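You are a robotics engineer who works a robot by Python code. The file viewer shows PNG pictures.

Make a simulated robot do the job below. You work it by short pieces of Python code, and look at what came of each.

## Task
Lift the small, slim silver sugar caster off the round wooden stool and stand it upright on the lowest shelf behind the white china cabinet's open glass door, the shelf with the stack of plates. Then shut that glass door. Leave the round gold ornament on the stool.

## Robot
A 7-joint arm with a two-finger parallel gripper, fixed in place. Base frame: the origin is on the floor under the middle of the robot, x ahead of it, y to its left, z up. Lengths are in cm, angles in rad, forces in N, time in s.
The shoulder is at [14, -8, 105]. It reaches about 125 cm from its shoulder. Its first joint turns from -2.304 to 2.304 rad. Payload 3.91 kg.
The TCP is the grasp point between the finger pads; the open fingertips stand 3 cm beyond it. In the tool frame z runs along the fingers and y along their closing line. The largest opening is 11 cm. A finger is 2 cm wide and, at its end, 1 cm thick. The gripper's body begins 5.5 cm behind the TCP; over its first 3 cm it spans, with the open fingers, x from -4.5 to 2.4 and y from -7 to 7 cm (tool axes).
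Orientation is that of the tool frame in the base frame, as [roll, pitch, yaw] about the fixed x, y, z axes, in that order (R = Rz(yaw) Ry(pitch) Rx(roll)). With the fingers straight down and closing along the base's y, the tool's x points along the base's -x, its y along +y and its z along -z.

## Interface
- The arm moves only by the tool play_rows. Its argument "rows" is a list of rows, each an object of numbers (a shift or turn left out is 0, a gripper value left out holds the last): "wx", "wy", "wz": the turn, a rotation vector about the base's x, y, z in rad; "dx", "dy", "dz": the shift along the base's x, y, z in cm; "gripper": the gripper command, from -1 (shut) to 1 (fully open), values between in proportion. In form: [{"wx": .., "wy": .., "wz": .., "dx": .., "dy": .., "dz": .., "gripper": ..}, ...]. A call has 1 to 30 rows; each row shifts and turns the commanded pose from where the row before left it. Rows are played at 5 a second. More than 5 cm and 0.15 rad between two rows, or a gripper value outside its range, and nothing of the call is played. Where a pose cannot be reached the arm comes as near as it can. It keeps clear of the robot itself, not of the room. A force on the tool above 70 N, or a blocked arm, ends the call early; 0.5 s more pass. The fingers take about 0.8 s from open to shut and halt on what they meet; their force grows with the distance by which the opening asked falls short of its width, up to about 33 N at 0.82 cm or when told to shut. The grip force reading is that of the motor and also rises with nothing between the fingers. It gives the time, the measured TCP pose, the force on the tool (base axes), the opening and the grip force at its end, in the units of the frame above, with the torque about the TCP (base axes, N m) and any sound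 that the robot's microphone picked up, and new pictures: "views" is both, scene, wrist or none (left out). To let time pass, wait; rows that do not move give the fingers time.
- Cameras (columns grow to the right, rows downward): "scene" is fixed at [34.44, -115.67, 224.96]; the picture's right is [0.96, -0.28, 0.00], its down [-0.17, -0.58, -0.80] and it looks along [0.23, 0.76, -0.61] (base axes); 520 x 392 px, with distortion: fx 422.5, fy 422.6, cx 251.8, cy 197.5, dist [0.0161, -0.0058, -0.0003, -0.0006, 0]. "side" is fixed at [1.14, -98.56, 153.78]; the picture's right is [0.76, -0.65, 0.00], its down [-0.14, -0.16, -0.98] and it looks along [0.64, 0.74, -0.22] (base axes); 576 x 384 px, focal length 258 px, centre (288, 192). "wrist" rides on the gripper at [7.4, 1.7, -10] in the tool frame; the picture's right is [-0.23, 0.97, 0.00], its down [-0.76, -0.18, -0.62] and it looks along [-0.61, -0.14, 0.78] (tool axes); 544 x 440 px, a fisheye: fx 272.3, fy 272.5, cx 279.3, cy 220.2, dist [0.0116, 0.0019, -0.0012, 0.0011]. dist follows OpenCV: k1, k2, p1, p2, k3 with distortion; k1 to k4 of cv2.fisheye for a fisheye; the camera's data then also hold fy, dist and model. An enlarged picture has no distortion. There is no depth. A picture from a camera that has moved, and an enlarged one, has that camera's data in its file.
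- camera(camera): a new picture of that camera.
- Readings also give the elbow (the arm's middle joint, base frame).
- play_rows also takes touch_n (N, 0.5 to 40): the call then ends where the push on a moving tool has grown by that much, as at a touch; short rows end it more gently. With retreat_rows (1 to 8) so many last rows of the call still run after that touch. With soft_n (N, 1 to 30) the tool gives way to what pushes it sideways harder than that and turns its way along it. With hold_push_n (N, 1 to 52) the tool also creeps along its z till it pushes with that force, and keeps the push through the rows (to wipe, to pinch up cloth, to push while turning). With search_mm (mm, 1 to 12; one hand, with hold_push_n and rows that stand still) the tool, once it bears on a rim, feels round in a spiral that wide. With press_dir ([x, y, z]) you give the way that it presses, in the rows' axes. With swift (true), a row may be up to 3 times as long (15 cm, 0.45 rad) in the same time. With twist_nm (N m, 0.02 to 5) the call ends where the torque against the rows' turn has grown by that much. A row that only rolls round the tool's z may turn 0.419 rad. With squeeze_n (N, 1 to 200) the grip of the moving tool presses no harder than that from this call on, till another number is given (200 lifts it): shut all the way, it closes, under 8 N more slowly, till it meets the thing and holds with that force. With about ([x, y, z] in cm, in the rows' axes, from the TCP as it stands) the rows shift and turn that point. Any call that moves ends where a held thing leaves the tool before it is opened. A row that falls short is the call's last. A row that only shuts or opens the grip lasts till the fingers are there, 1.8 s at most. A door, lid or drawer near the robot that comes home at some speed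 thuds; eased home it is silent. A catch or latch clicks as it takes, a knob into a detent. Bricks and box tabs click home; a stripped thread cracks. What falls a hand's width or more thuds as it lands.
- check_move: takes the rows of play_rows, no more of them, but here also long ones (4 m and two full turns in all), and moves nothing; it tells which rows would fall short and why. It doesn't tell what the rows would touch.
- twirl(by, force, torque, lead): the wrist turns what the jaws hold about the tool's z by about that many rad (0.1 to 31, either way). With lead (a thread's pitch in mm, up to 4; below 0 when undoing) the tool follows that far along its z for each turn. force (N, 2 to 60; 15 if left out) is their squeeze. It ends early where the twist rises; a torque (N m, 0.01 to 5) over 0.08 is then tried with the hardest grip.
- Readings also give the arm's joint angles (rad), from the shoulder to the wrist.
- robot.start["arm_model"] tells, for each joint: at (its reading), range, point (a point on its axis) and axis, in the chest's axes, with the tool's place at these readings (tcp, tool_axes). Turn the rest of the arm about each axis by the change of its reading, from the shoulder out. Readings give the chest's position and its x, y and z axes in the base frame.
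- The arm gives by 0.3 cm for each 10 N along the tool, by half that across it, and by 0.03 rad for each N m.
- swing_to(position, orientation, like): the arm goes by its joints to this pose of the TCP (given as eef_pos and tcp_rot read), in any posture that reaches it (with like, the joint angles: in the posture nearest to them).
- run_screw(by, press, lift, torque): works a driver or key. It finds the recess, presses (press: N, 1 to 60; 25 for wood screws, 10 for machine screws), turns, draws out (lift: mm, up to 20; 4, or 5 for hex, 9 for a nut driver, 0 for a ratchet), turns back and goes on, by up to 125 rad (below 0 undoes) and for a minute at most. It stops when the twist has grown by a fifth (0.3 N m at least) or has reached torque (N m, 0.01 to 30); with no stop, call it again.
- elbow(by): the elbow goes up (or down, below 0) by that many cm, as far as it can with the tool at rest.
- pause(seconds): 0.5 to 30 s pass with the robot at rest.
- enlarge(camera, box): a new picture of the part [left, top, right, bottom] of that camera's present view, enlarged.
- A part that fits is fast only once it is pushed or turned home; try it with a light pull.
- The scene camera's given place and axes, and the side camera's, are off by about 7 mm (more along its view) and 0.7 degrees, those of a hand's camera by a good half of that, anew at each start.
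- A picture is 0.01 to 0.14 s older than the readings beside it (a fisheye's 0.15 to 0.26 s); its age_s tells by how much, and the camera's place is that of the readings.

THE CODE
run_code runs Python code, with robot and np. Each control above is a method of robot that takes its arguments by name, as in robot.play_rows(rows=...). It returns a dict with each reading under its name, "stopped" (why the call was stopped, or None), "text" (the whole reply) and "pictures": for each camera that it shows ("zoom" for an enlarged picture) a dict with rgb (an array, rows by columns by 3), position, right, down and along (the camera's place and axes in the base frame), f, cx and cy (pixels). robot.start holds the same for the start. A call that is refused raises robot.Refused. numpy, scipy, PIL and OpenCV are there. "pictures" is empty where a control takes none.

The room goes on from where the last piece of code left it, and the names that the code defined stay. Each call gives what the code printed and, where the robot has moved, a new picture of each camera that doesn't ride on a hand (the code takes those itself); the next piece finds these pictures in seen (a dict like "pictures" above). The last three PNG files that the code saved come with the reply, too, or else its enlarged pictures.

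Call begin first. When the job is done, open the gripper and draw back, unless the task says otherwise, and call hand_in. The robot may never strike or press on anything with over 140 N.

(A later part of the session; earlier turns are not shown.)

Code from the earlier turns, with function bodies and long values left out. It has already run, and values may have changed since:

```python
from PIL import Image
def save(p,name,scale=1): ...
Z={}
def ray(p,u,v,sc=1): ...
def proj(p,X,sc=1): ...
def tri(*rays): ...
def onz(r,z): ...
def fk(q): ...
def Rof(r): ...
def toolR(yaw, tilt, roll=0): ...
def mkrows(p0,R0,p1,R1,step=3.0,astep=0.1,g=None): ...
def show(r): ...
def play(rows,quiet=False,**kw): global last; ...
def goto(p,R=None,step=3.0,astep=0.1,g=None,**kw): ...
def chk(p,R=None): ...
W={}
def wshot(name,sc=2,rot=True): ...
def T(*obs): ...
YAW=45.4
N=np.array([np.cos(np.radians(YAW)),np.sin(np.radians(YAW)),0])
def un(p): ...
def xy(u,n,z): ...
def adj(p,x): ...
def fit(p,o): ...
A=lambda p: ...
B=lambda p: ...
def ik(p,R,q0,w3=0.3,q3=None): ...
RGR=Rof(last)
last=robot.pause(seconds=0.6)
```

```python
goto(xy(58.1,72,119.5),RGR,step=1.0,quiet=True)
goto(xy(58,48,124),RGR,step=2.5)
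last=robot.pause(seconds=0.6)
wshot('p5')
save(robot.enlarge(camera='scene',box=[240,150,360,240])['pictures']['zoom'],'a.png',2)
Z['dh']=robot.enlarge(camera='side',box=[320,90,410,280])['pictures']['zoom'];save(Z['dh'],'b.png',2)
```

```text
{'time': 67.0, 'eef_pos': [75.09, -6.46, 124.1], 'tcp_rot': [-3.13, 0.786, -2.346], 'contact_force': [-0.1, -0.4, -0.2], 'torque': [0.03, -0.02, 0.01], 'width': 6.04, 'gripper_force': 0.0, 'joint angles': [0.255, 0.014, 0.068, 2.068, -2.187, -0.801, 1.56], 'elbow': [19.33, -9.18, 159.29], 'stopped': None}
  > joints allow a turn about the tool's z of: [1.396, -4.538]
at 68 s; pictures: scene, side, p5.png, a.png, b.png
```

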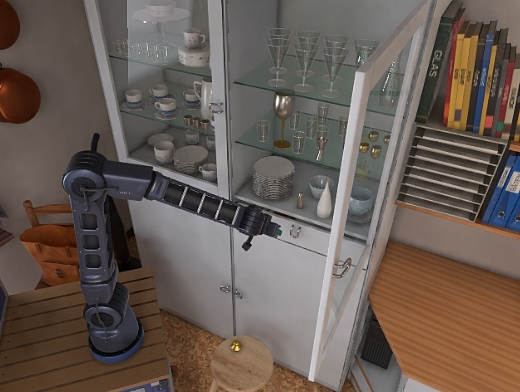

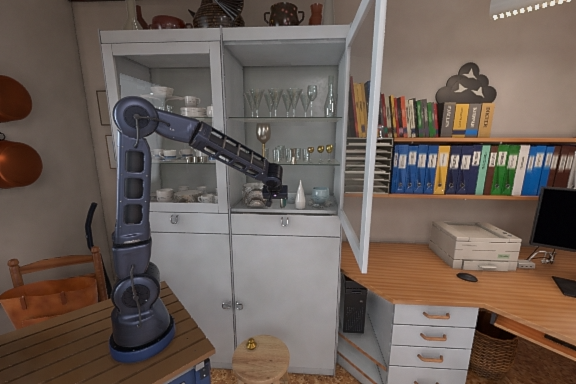

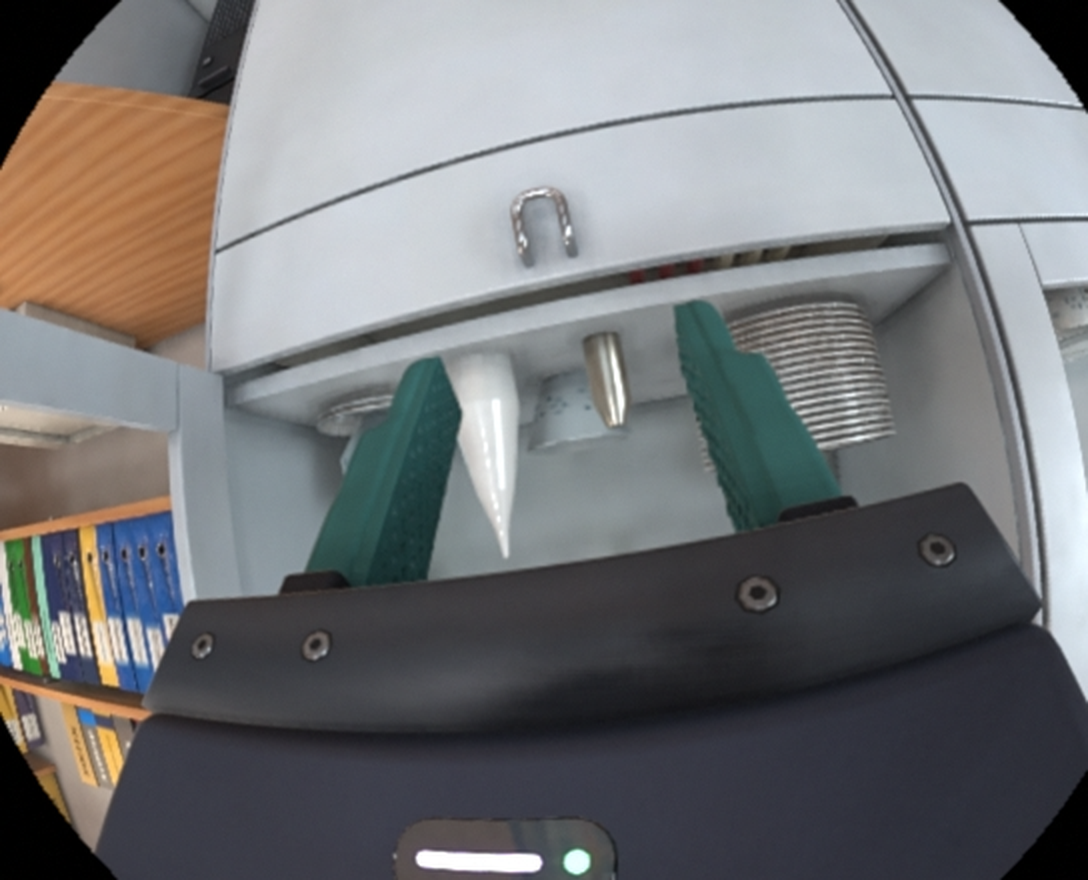

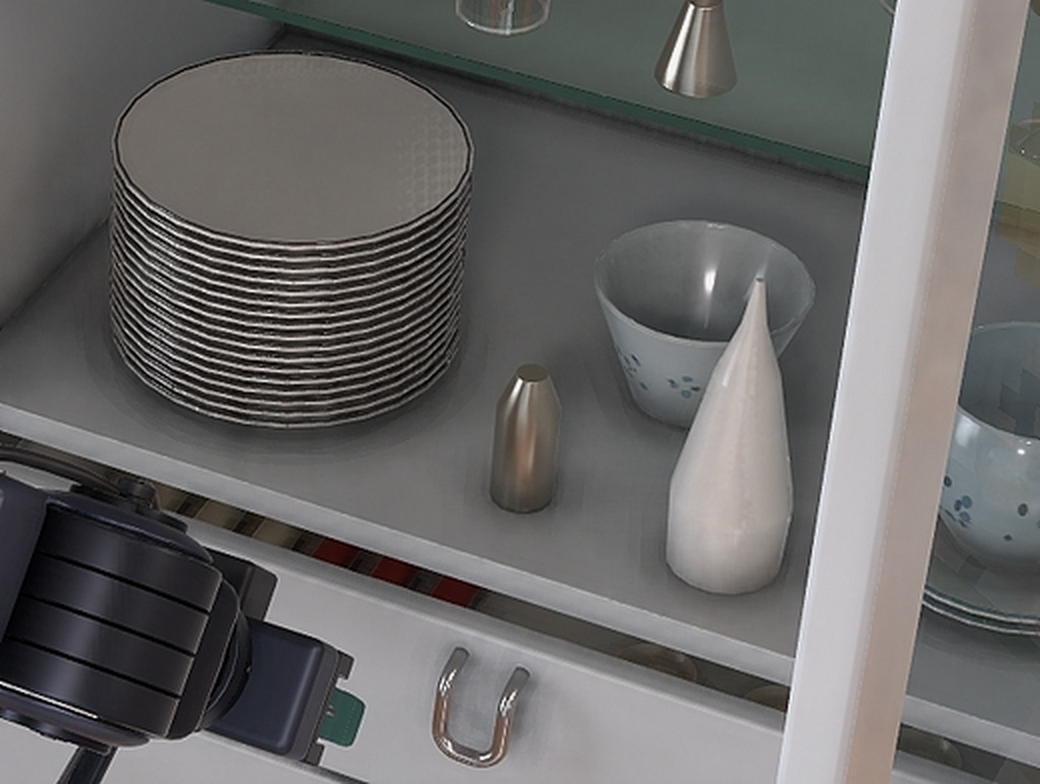

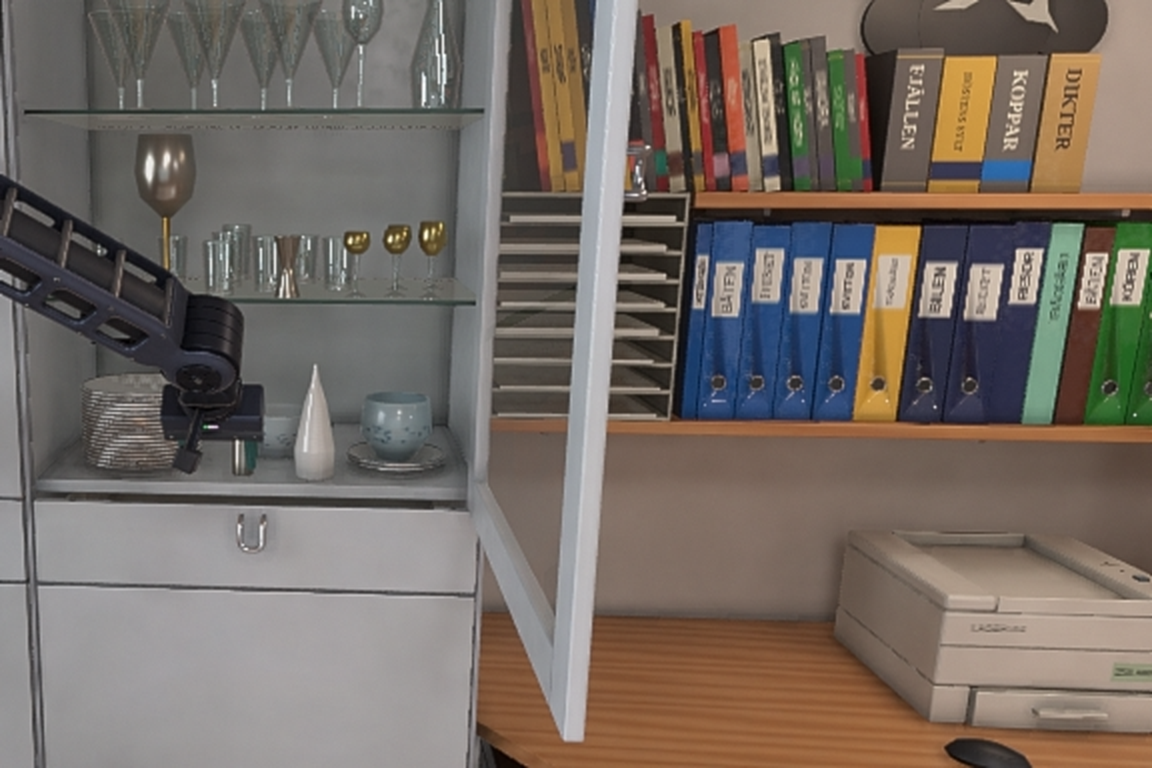

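```python
X=tri(ray(A(Z['door_scene']),445,258,2),ray(B(Z['dh']),628,197,2));print('handle low',un(X[0]),X[1])
X=tri(ray(A(Z['door_scene']),330,737,2),ray(B(Z['dh']),563,740,2));print('edge in',un(X[0]),X[1])
X=tri(ray(A(Z['door_scene']),353,745,2),ray(B(Z['dh']),584,741,2));print('edge out',un(X[0]),X[1])
H=np.array([91.,71.])
def doorpt(phi,r,off,z):
    f=np.radians(phi); d=np.array([-np.sin(f),-np.cos(f)]); n=np.array([np.cos(f),-np.sin(f)])
    p=H+r*d+off*n; return xy(p[0],p[1],z)
def Rdoor(phi): return toolR(YAW+15-15*phi/90,20)
q=np.array(last['joint angles'])
way=[(xy(58,25,135),toolR(YAW,30)),(xy(62,0,135),toolR(YAW,20)),(xy(80,-4,135),toolR(YAW,20)),(xy(98,-4,135),Rdoor(0))]
for ph in range(0,91,10):
    R=Rdoor(ph); way.append((doorpt(ph,59.5,1.5,134)-3*R[:,2],R))
for p,R in way:
    q,e=ik(p,R,q,q3=0); pts=fk(q)[0]; print(un(p),q,round(e,3),'elb',un(pts[3]),'wr',un(pts[5]))
```

```text
handle low [ 92.11   9.74 153.28] [0.11 0.11]
edge in [ 90.16   8.56 110.13] [0.24 0.24]
edge out [ 91.75   8.67 110.12] [0.11 0.11]
[ 58.  25. 135.] [ 0.71 -0.19 -0.    2.12 -2.05 -1.33  1.28] 0.0 elb [  9.91   3.84 158.99] wr [ 58.     7.25 145.25]
[ 62.  -0. 135.] [ 1.25  0.01 -0.    2.   -2.1  -1.81  0.99] 0.0 elb [ 19.93   2.01 159.06] wr [ 62.   -19.26 142.01]
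[ 80.  -4. 135.] [ 1.18  0.33  0.    1.59 -2.05 -1.8   1.1 ] 0.0 elb [ 35.42  -4.24 154.79] wr [ 80.   -23.27 142.01]
[ 98.  -4. 135.] [ 1.08  0.79  0.    0.84 -2.   -2.07  1.31] 0.0 elb [ 55.1   -7.9  140.11] wr [102.99 -22.61 142.01]
[ 93.23   8.78 135.03] [ 0.95  0.6   0.    1.17 -2.02 -1.9   1.23] 0.0 elb [ 49.07  -1.46 147.29] wr [ 98.22  -9.83 142.04]
[ 82.8    9.4  135.03] [ 0.97  0.38 -0.    1.51 -2.05 -1.83  1.11] 0.0 elb [ 39.31  -0.26 153.59] wr [ 87.24  -9.35 142.04]
[ 72.63  11.81 135.03] [ 0.96  0.18 -0.    1.79 -2.05 -1.77  1.05] 0.0 elb [ 29.6    1.64 157.36] wr [ 76.52  -7.05 142.04]
[ 63.04  15.95 135.03] [ 0.92 -0.    0.    2.01 -2.02 -1.69  1.05] 0.0 elb [ 19.73   3.64 159.11] wr [ 66.38  -3.03 142.04]
[ 54.31  21.67 135.03] [ 0.82 -0.19  0.    2.19 -1.96 -1.58  1.1 ] 0.0 elb [  9.97   4.46 158.99] wr [ 57.1    2.6  142.04]
[ 46.71  28.81 135.03] [ 0.62 -0.34  0.    2.31 -1.88 -1.4   1.2 ] 0.0 elb [  1.88   2.02 157.49] wr [ 48.95   9.67 142.04]
[ 40.47  37.14 135.03] [ 0.3  -0.42  0.    2.37 -1.78 -1.1   1.32] 0.0 elb [ -0.61  -4.08 156.15] wr [ 42.15  17.95 142.04]
[ 35.77  46.43 135.03] [-0.04 -0.39  0.    2.35 -1.68 -0.75  1.37] 0.0 elb [  4.24  -7.91 156.68] wr [ 36.89  27.19 142.04]
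[ 32.75  56.37 135.03] [-0.3  -0.27  0.    2.26 -1.53 -0.49  1.33] 0.0 elb [ 10.77  -4.58 158.35] wr [ 33.31  37.12 142.04]
[ 31.5   66.68 135.03] [-0.44 -0.1   0.    2.11 -1.37 -0.34  1.23] 0.0 elb [ 15.18   3.27 159.27] wr [ 31.5   47.42 142.04]
at 68 s; pictures: none, as the robot has not moved
```

```python
def Rdoor(phi): return toolR(YAW+6-6*phi/90,30)
goto(xy(58,22,135),toolR(YAW,32),g=-1,quiet=True,squeeze_n=10)
goto(xy(64,-3,135),toolR(YAW,30),quiet=True)
goto(xy(78,-6,135),toolR(YAW,30))
last=robot.pause(seconds=0.6); wshot('d1')
goto(xy(96,-4,135),Rdoor(0),step=2.5)
last=robot.pause(seconds=0.6); wshot('d2')
```

```text
{'time': 75.7, 'eef_pos': [51.2, -59.13, 135.01], 'tcp_rot': [-3.139, 1.048, -2.343], 'contact_force': [-0.5, -0.4, 0.6], 'torque': [0.01, 0.02, -0.03], 'width': 0.0, 'gripper_force': 25.5, 'joint angles': [0.784, 0.319, -0.532, 1.59, -2.1, -1.878, 1.009], 'elbow': [27.14, -24.07, 155.25], 'stopped': None}
  > joints allow a turn about the tool's z of: [1.92, -4.014]
{'time': 78.4, 'eef_pos': [65.48, -70.15, 135.05], 'tcp_rot': [-3.141, 1.042, -2.246], 'contact_force': [0.5, 0.3, -0.1], 'torque': [-0.02, -0.01, 0.01], 'width': 0.0, 'gripper_force': 26.0, 'joint angles': [0.974, 0.651, -0.211, 1.026, -2.056, -1.927, 1.23], 'elbow': [33.61, -38.82, 145.13], 'stopped': None}
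  > joints allow a turn about the tool's z of: [1.745, -4.363]
at 79 s; pictures: scene, side, d1.png, d2.png
```

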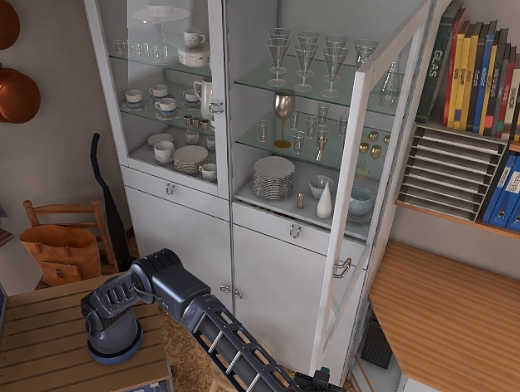

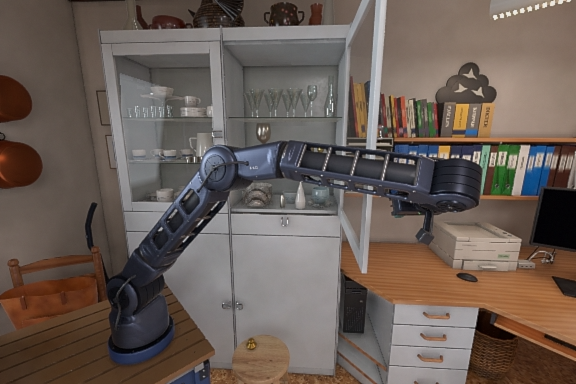

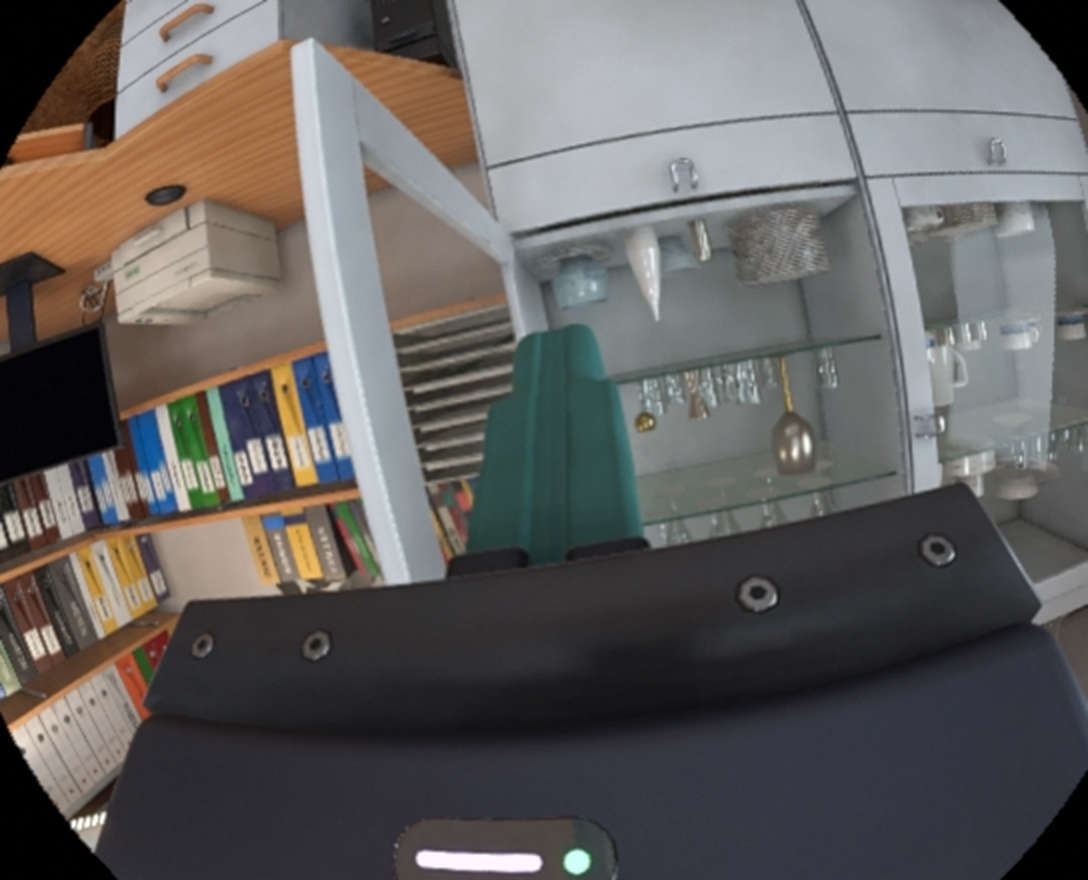

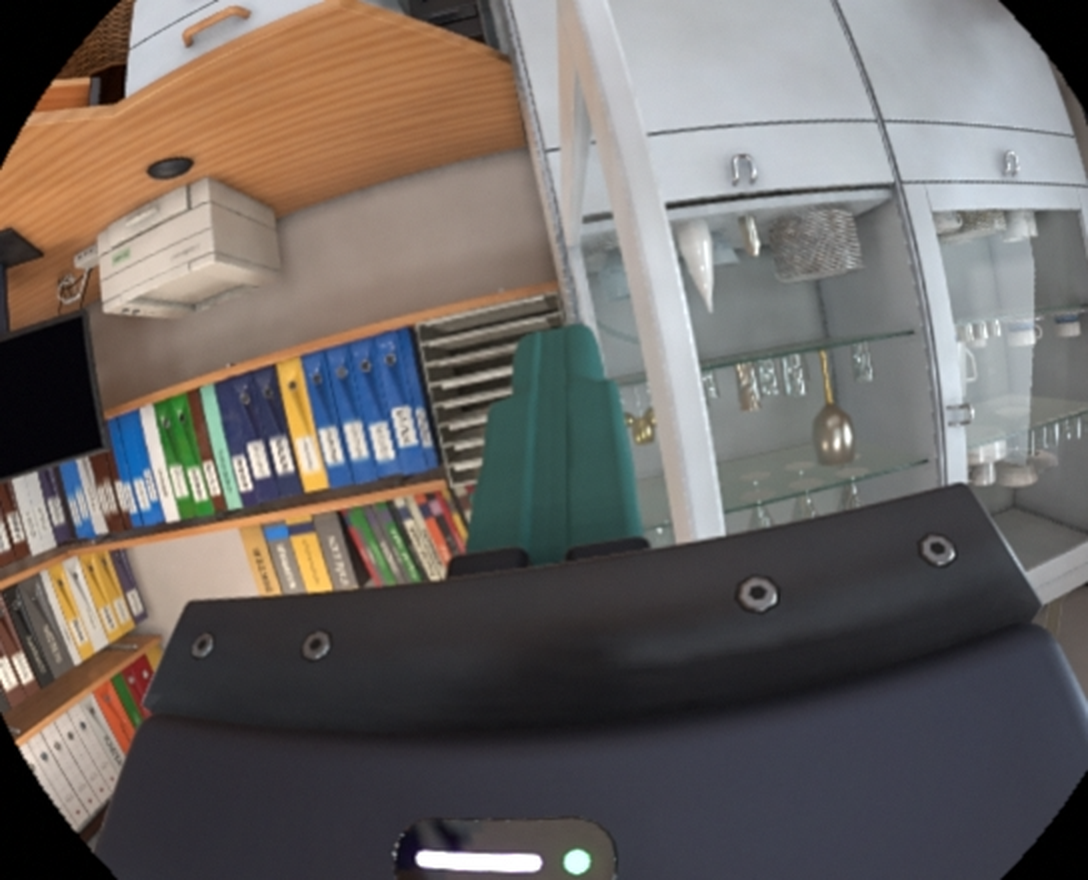

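```python
def tri2(*obs):
    rs=[]
    for n,u,v in obs:
        o,d=ray(W[n],u,v,2); o=o.copy();o[2]=0;d=d.copy();d[2]=0;rs.append((o,d/np.linalg.norm(d)))
    X,e=tri(*rs); return un(X),e
print('front outer',tri2(('d1',385,583),('d1',301,200),('d2',697,538)))
print('front inner',tri2(('d1',411,580),('d1',312,42),('d2',725,535),('d2',664,200)))
print('stile back',tri2(('d1',446,578),('d1',367,190),('d2',675,542),('d2',612,200)))
print([un(v) for v in fk(last['joint angles'])[0]])
```

```text
front outer (array([91.13,  7.15,  0.  ]), array([0.08, 0.08, 0.  ]))
front inner (array([89.72,  7.59,  0.  ]), array([0.08, 0.07, 0.03, 0.03]))
stile back (array([90.93, 15.71,  0.  ]), array([0.1 , 0.1 , 0.03, 0.02]))
[array([15.54,  4.24, 88.02]), array([ 15.54,   4.24, 105.02]), array([ 25.16,   2.33, 117.94]), array([ 50.82,  -3.7 , 145.47]), array([ 66.2 ,  -9.19, 148.37]), array([ 97.63, -21.63, 145.15]), array([ 97.03, -15.6 , 141.64])]
at 79 s; pictures: none, as the robot has not moved
```

```python
goto(xy(95.5,8.4,135),Rdoor(0),step=1.0,touch_n=4)
last=robot.pause(seconds=0.6); wshot('d3')
goto(xy(91.5,8.4,135),Rdoor(0),step=0.25,touch_n=2.5)
last=robot.pause(seconds=0.8); show(last); print(un(np.array(last['eef_pos']))); wshot('d4')
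```

```text
{'time': 84.4, 'eef_pos': [73.89, -61.08, 134.94], 'tcp_rot': [3.135, 1.051, -2.25], 'contact_force': [-0.6, -0.1, -0.1], 'torque': [-0.06, 0.0, -0.02], 'width': 0.0, 'gripper_force': 25.7, 'joint angles': [0.827, 0.576, -0.199, 1.154, -2.039, -1.782, 1.271], 'elbow': [35.68, -33.12, 148.2], 'stopped': None}
  > joints allow a turn about the tool's z of: [1.745, -4.363]
{'time': 88.8, 'eef_pos': [71.29, -58.33, 135.09], 'tcp_rot': [-3.125, 1.045, -2.231], 'contact_force': [0.5, 0.3, 0.1], 'torque': [0.02, 0.03, 0.01], 'width': 0.0, 'gripper_force': 25.7, 'joint angles': [0.812, 0.489, -0.213, 1.293, -2.061, -1.754, 1.211], 'elbow': [33.52, -30.25, 150.73], 'stopped': None}
  > joints allow a turn about the tool's z of: [1.745, -4.363]
{'time': 89.5, 'eef_pos': [71.28, -58.33, 135.08], 'tcp_rot': [-3.124, 1.045, -2.232], 'contact_force': [-0.4, -0.5, 0.3], 'torque': [-0.01, -0.03, -0.01], 'width': 0.0, 'gripper_force': 25.9, 'joint angles': [0.812, 0.489, -0.213, 1.293, -2.061, -1.754, 1.211], 'elbow': [33.52, -30.25, 150.73], 'stopped': None}
  > mean force: [-0.05, -0.24, 0.11]
[ 91.71   8.52 135.08]
at 90 s; pictures: scene, side, d3.png, d4.png
```

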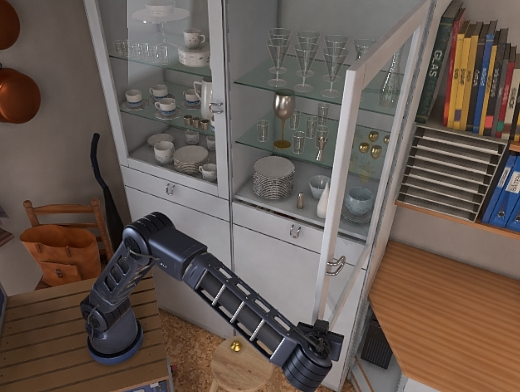

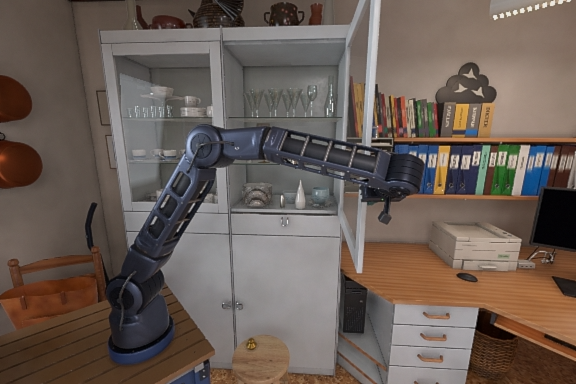

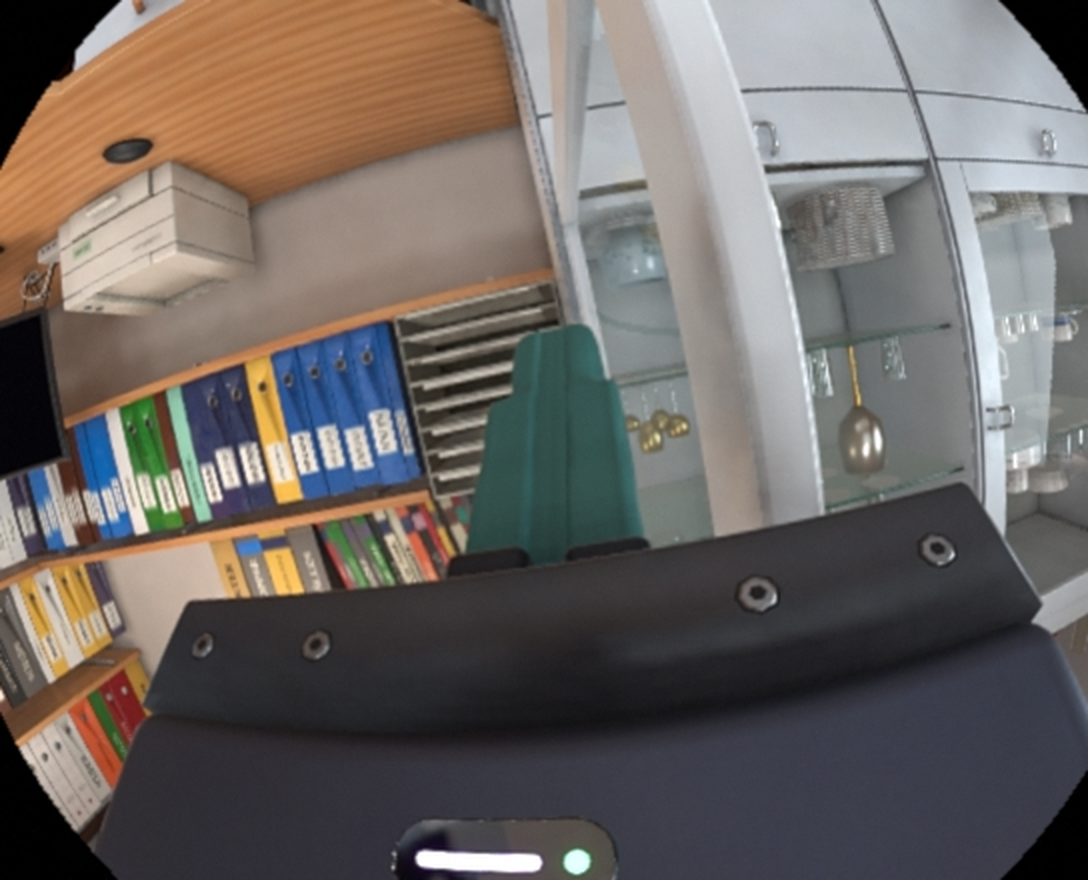

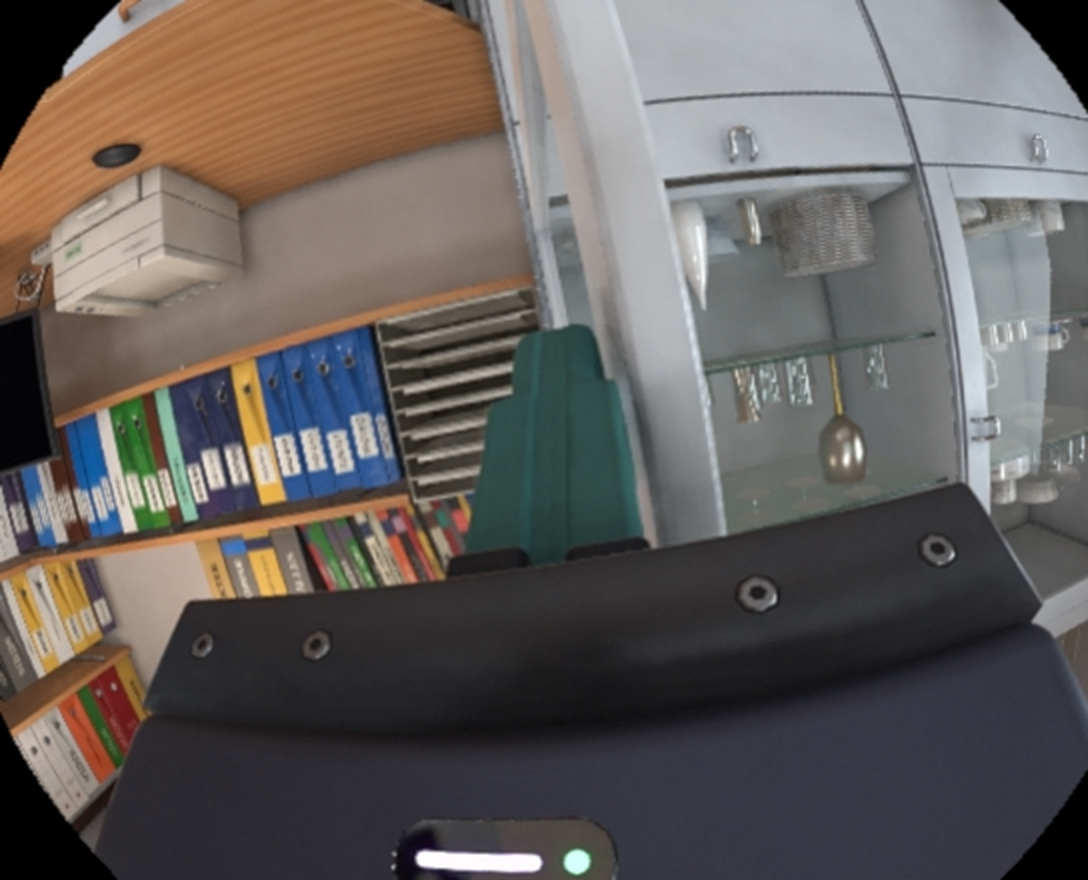

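```python
def dpose(ph,r=59.8,off=1.0):
    R=Rdoor(ph); return doorpt(ph,r,off,133.5)-3*R[:,2],R
def arc(p0,p1,dp=1.5,r=59.8,**kw):
    pos=np.array(last['eef_pos']);R0=Rof(last);rows=[]
    n=int(np.ceil(abs(p1-p0)/dp))
    for ph in np.linspace(p0,p1,n+1)[1:]:
        p,R=dpose(ph,r); rows+=mkrows(pos,R0,p,R); pos,R0=p,R
    return play(rows,**kw)
print(un(dpose(0)[0]))
arc(0,30,touch_n=8)
last=robot.pause(seconds=0.8); print(un(np.array(last['eef_pos']))); wshot('d5')
```

```text
[ 92.27   8.62 135.  ]
{'time': 102.5, 'eef_pos': [55.57, -32.04, 134.97], 'tcp_rot': [3.137, 1.048, -2.279], 'contact_force': [0.3, 0.8, 0.0], 'torque': [0.0, -0.02, -0.04], 'width': 0.0, 'gripper_force': 26.1, 'joint angles': [0.689, -0.082, -0.197, 2.032, -2.136, -1.529, 1.159], 'elbow': [13.19, -8.68, 159.24], 'stopped': None}
  > joints allow a turn about the tool's z of: [1.745, -4.189]
[ 62.04  16.18 135.01]
at 103 s; pictures: scene, side, d5.png
```

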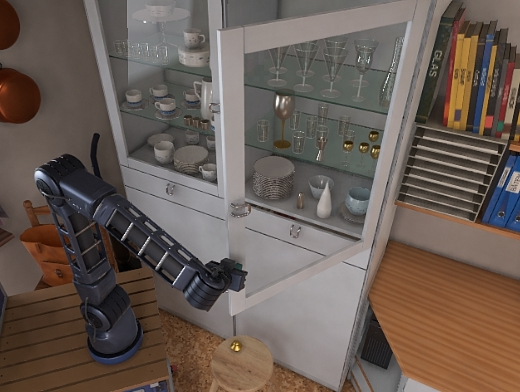

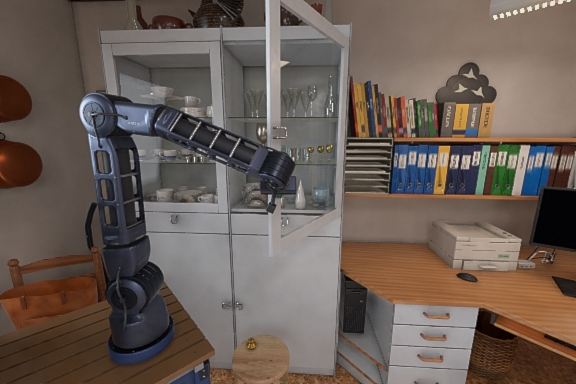

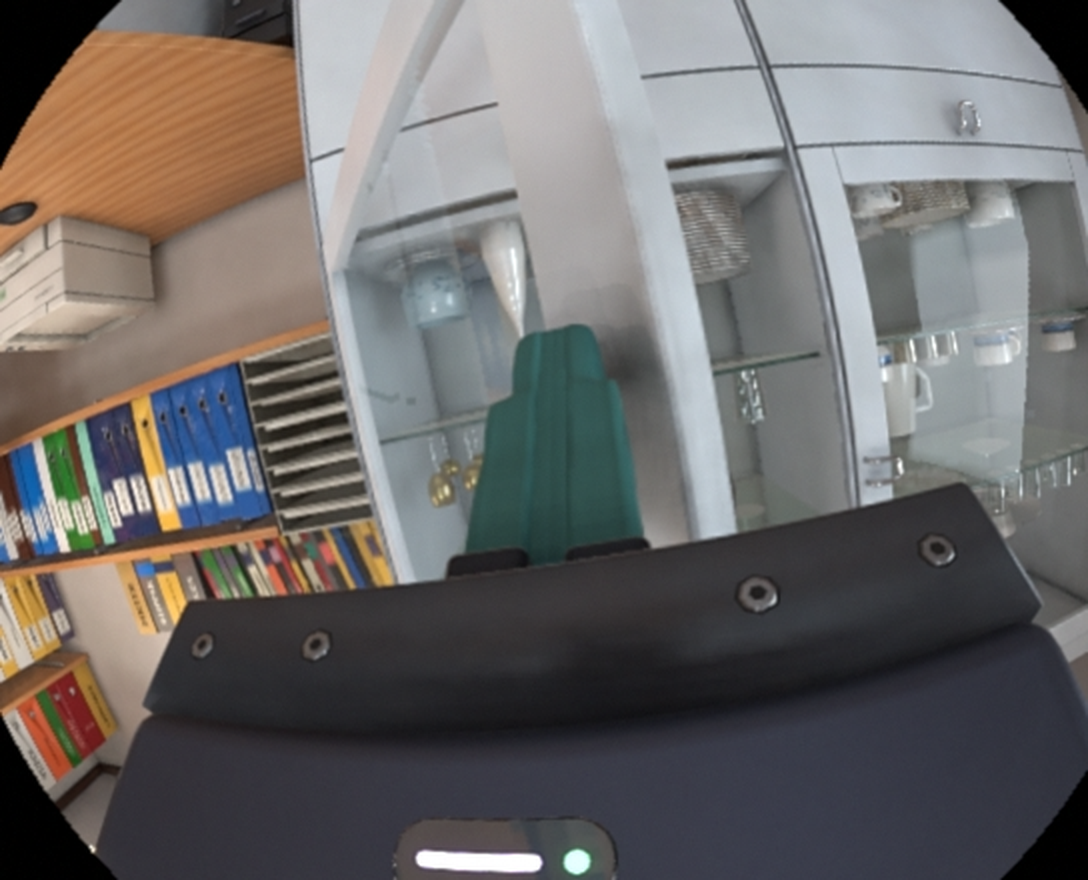

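```python
arc(30,60,touch_n=8)
last=robot.pause(seconds=0.8); print(un(np.array(last['eef_pos']))); wshot('d6')
```

```text
{'time': 116.3, 'eef_pos': [54.8, -1.05, 134.86], 'tcp_rot': [3.13, 1.052, -2.329], 'contact_force': [0.4, -0.6, -0.5], 'torque': [-0.03, 0.0, -0.05], 'width': 0.0, 'gripper_force': 25.8, 'joint angles': [0.559, -0.473, 0.227, 2.33, -1.908, -1.121, 1.482], 'elbow': [-3.31, 3.8, 155.25], 'stopped': None}
  > joints allow a turn about the tool's z of: [1.571, -5.236]
[ 39.74  37.76 134.9 ]
at 117 s; pictures: scene, side, d6.png
```

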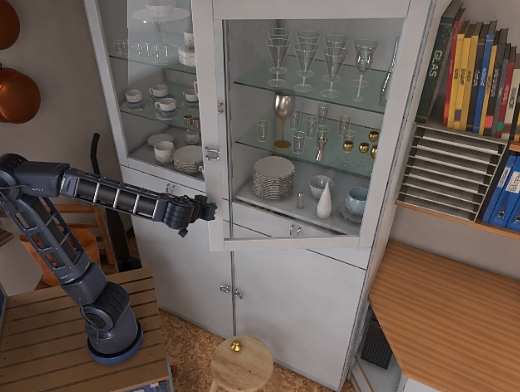

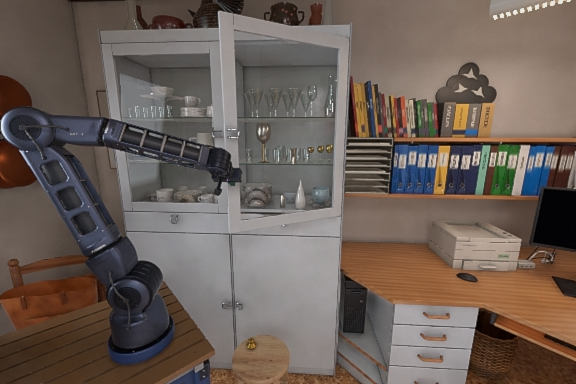

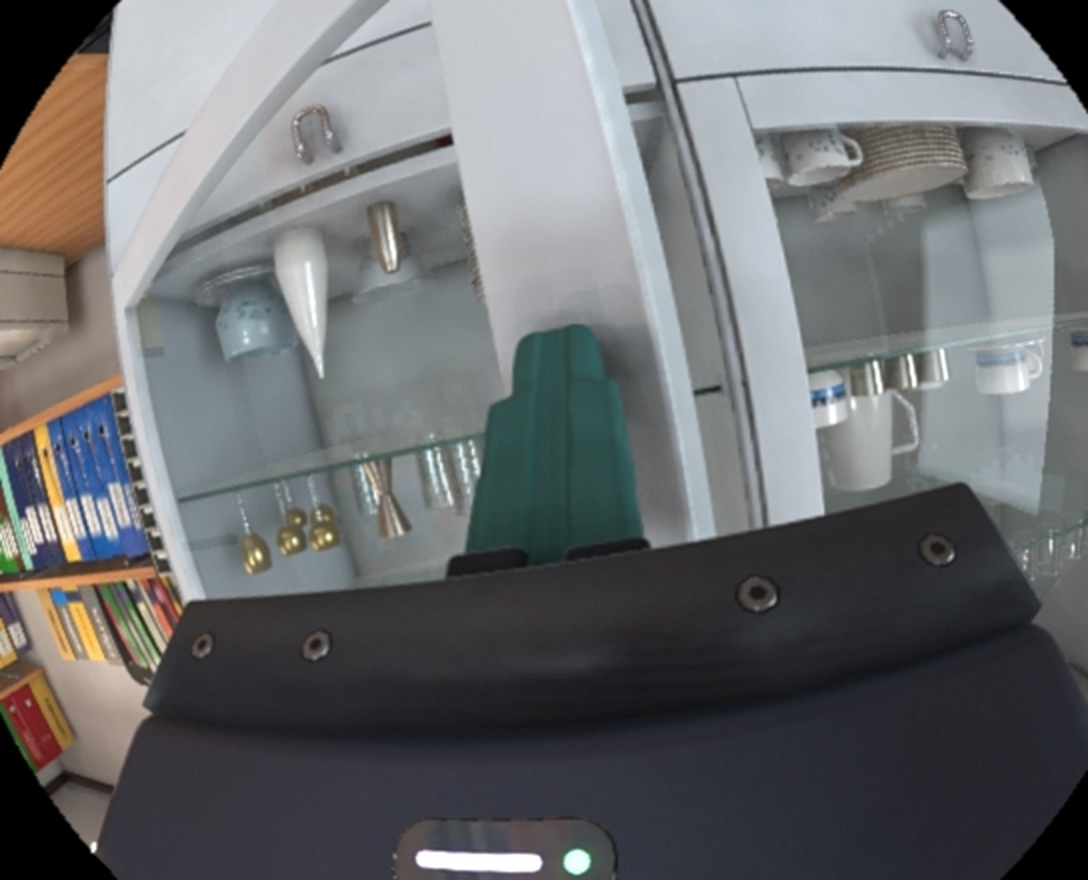

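```python
arc(60,84,touch_n=6)
last=robot.pause(seconds=0.8); print(un(np.array(last['eef_pos']))); wshot('d7')
save(robot.enlarge(camera='scene',box=[170,80,290,230])['pictures']['zoom'],'a.png',2)
```

```text
{'time': 128.4, 'eef_pos': [65.39, 21.19, 135.0], 'tcp_rot': [-3.141, 1.047, -2.337], 'contact_force': [-0.3, -0.1, 0.2], 'torque': [-0.01, 0.01, 0.03], 'width': 0.0, 'gripper_force': 25.8, 'joint angles': [0.529, -0.304, 0.738, 2.14, -1.778, -0.651, 1.698], 'elbow': [4.13, 1.27, 157.8], 'stopped': None}
  > joints allow a turn about the tool's z of: [1.222, -4.712]
[ 31.68  61.   135.  ]
at 129 s; pictures: scene, side, d7.png, a.png
```

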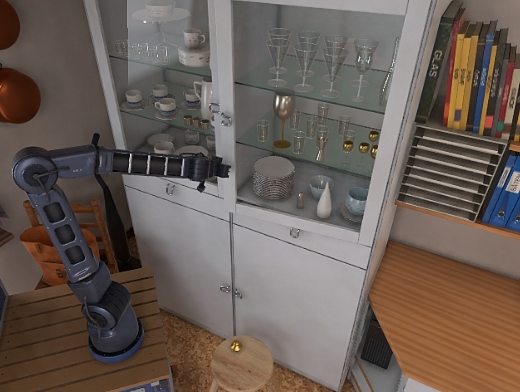

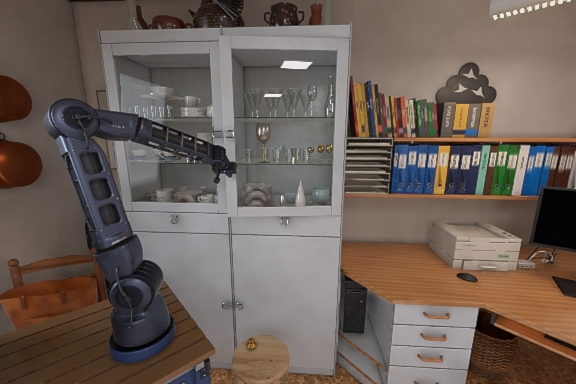

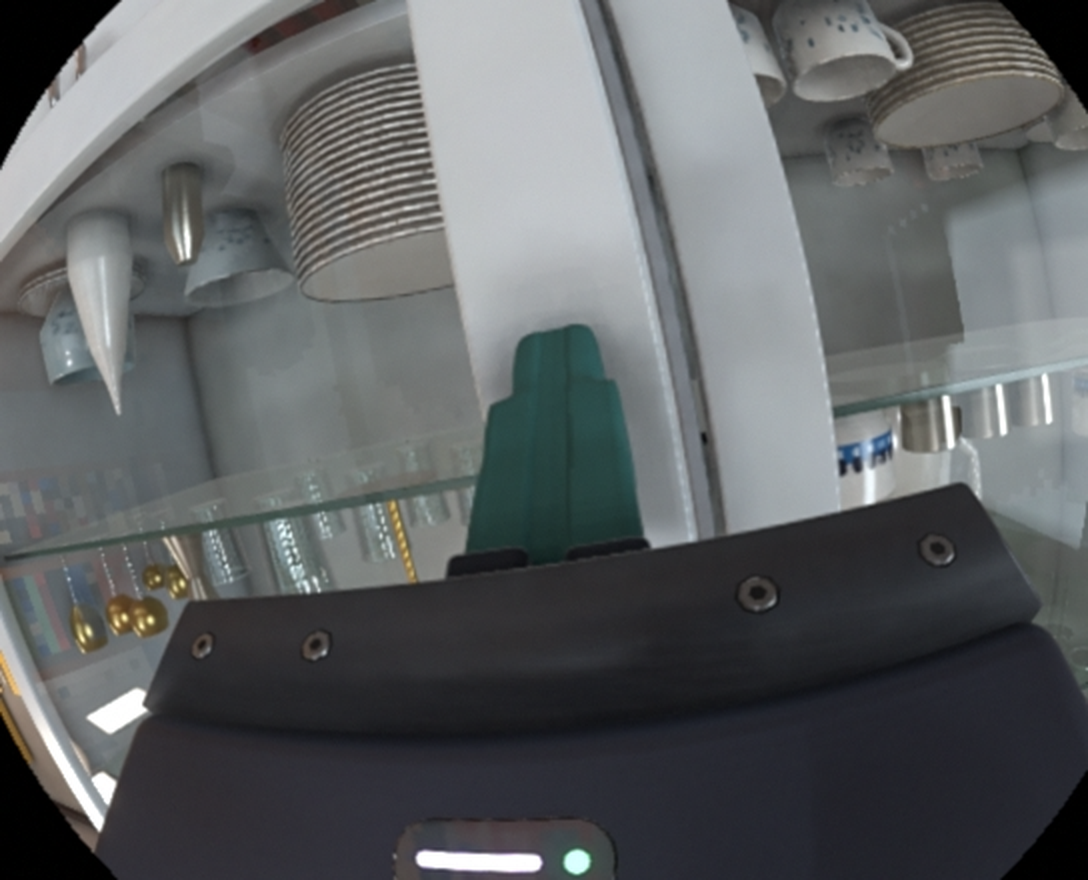

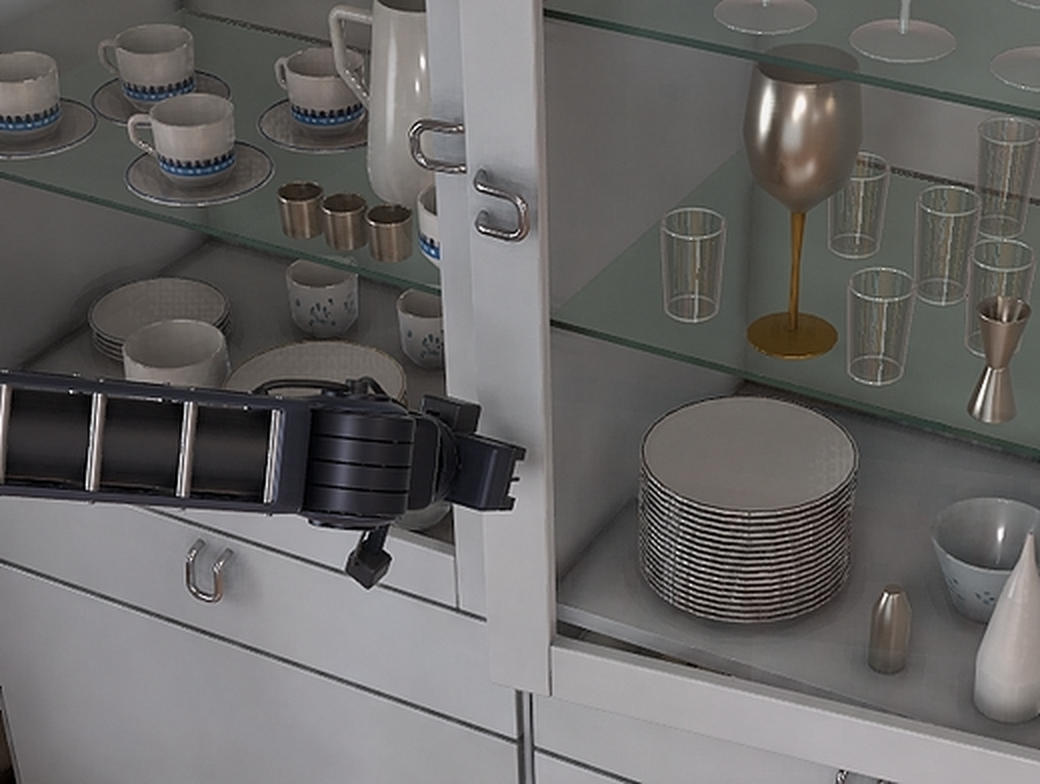

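```python
def rowN(d): return {'dx':float(N[0]*d),'dy':float(N[1]*d)}
goto(xy(31.4,65.5,135),Rdoor(90),step=0.3,touch_n=5)
if not last['stopped']:
    play([rowN(0.13)]*26,touch_n=5)
last=robot.pause(seconds=0.8); show(last); print(un(np.array(last['eef_pos']))); wshot('d8')
save(robot.enlarge(camera='scene',box=[170,80,290,230])['pictures']['zoom'],'a.png',2)
```

```text
{'time': 132.8, 'eef_pos': [68.31, 24.51, 135.03], 'tcp_rot': [-3.139, 1.045, -2.346], 'contact_force': [0.2, -0.4, -0.4], 'torque': [-0.03, 0.01, -0.02], 'width': 0.0, 'gripper_force': 25.7, 'joint angles': [0.539, -0.215, 0.843, 2.072, -1.833, -0.536, 1.759], 'elbow': [8.3, -0.67, 158.74], 'stopped': None}
  > joints allow a turn about the tool's z of: [1.222, -4.887]
{'time': 138.4, 'eef_pos': [70.45, 26.89, 135.09], 'tcp_rot': [-3.139, 1.045, -2.346], 'contact_force': [-2.6, -3.9, -1.2], 'torque': [-0.03, 0.06, 0.01], 'width': 0.0, 'gripper_force': 25.7, 'joint angles': [0.548, -0.134, 0.922, 2.016, -1.915, -0.449, 1.826], 'elbow': [11.8, -2.48, 159.2], 'stopped': None}
  > joints allow a turn about the tool's z of: [1.222, -4.887]
  > heard: click
{'time': 139.2, 'eef_pos': [70.45, 26.89, 135.09], 'tcp_rot': [-3.139, 1.044, -2.347], 'contact_force': [-2.7, -3.8, -1.8], 'torque': [-0.02, 0.03, -0.01], 'width': 0.0, 'gripper_force': 25.7, 'joint angles': [0.55, -0.134, 0.923, 2.014, -1.918, -0.449, 1.831], 'elbow': [11.77, -2.7, 159.06], 'stopped': None}
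  > mean force: [-2.24, -3.63, -1.54]
[ 31.28  68.61 135.09]
at 139 s; pictures: scene, side, d8.png, a.png
```

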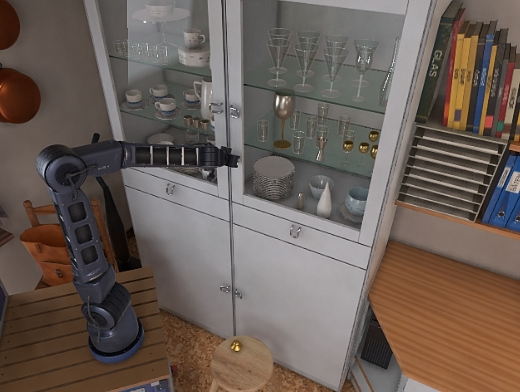

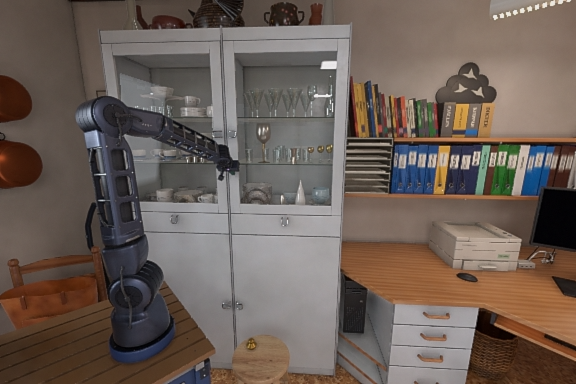

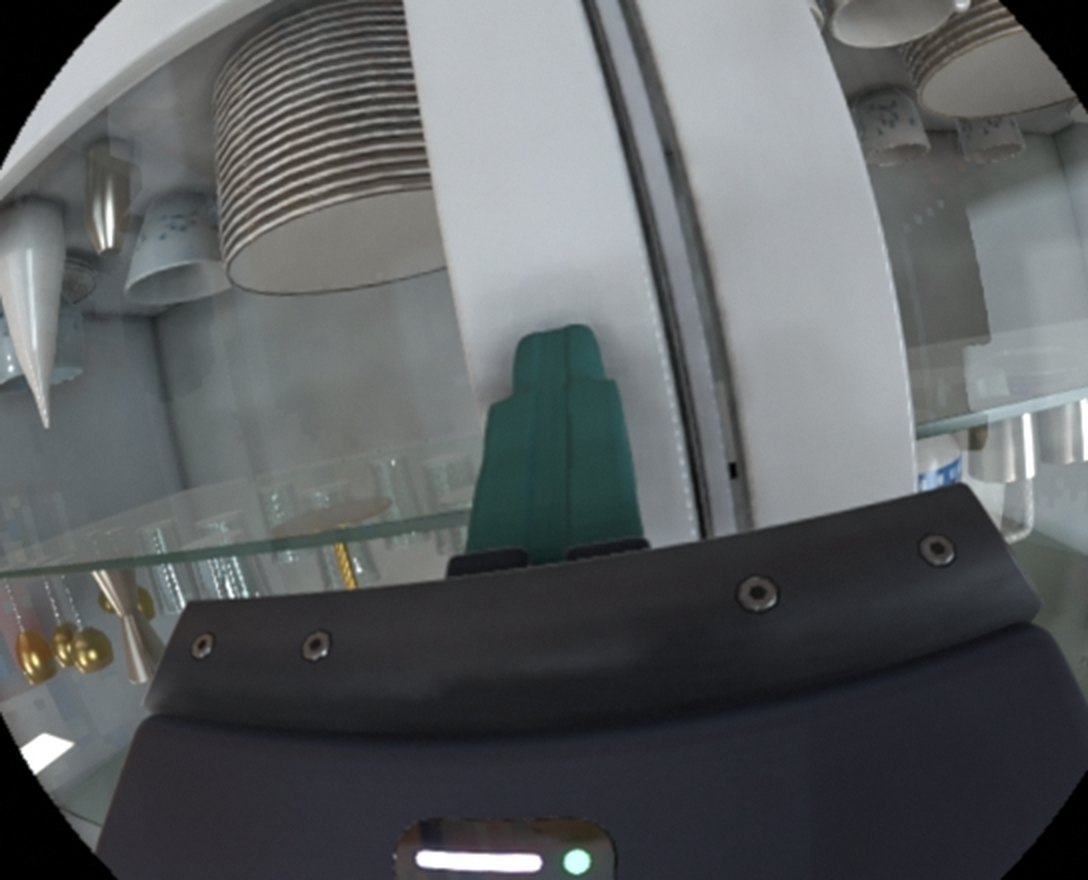

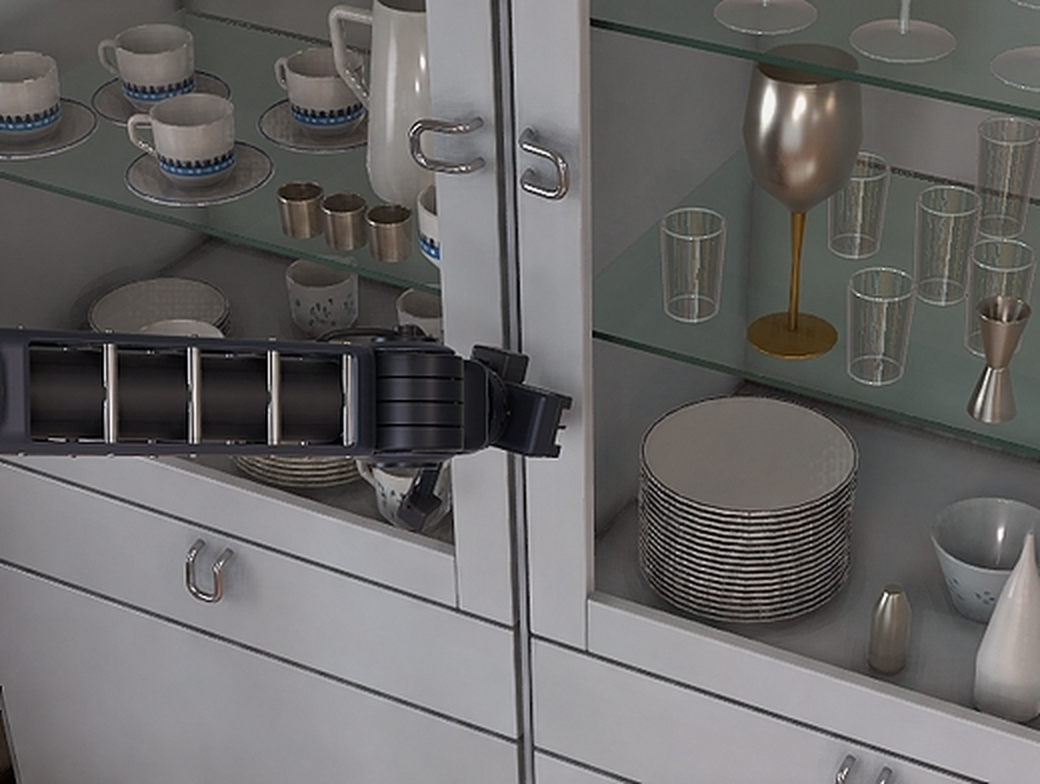

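```python
goto(xy(31.4,64,135),Rof(last),step=1.0,quiet=True)
goto(xy(46,48,137),toolR(YAW,35),step=2.0,quiet=True)
play([{'gripper':1},{}],quiet=True)
last=robot.pause(seconds=4); show(last)
wshot('e1')
save(robot.enlarge(camera='scene',box=[190,120,390,270])['pictures']['zoom'],'a.png',2)
zz=robot.enlarge(camera='scene',box=[200,320,290,390])['pictures']['zoom']
Image.fromarray(np.hstack([Z['stool_scene']['rgb'],zz['rgb']]).astype(np.uint8)).save('b.png')
```

```text
{'time': 148.6, 'eef_pos': [66.46, 1.88, 137.13], 'tcp_rot': [3.141, 0.962, -2.352], 'contact_force': [-1.2, 0.0, -0.1], 'torque': [0.03, 0.0, 0.03], 'width': 10.98, 'gripper_force': 0.0, 'joint angles': [0.651, -0.29, 0.457, 2.107, -1.99, -0.981, 1.641], 'elbow': [6.12, 0.56, 158.18], 'stopped': None}
  > mean force: [-0.05, -0.03, 0.01]
at 149 s; pictures: scene, side, e1.png, a.png, b.png
```

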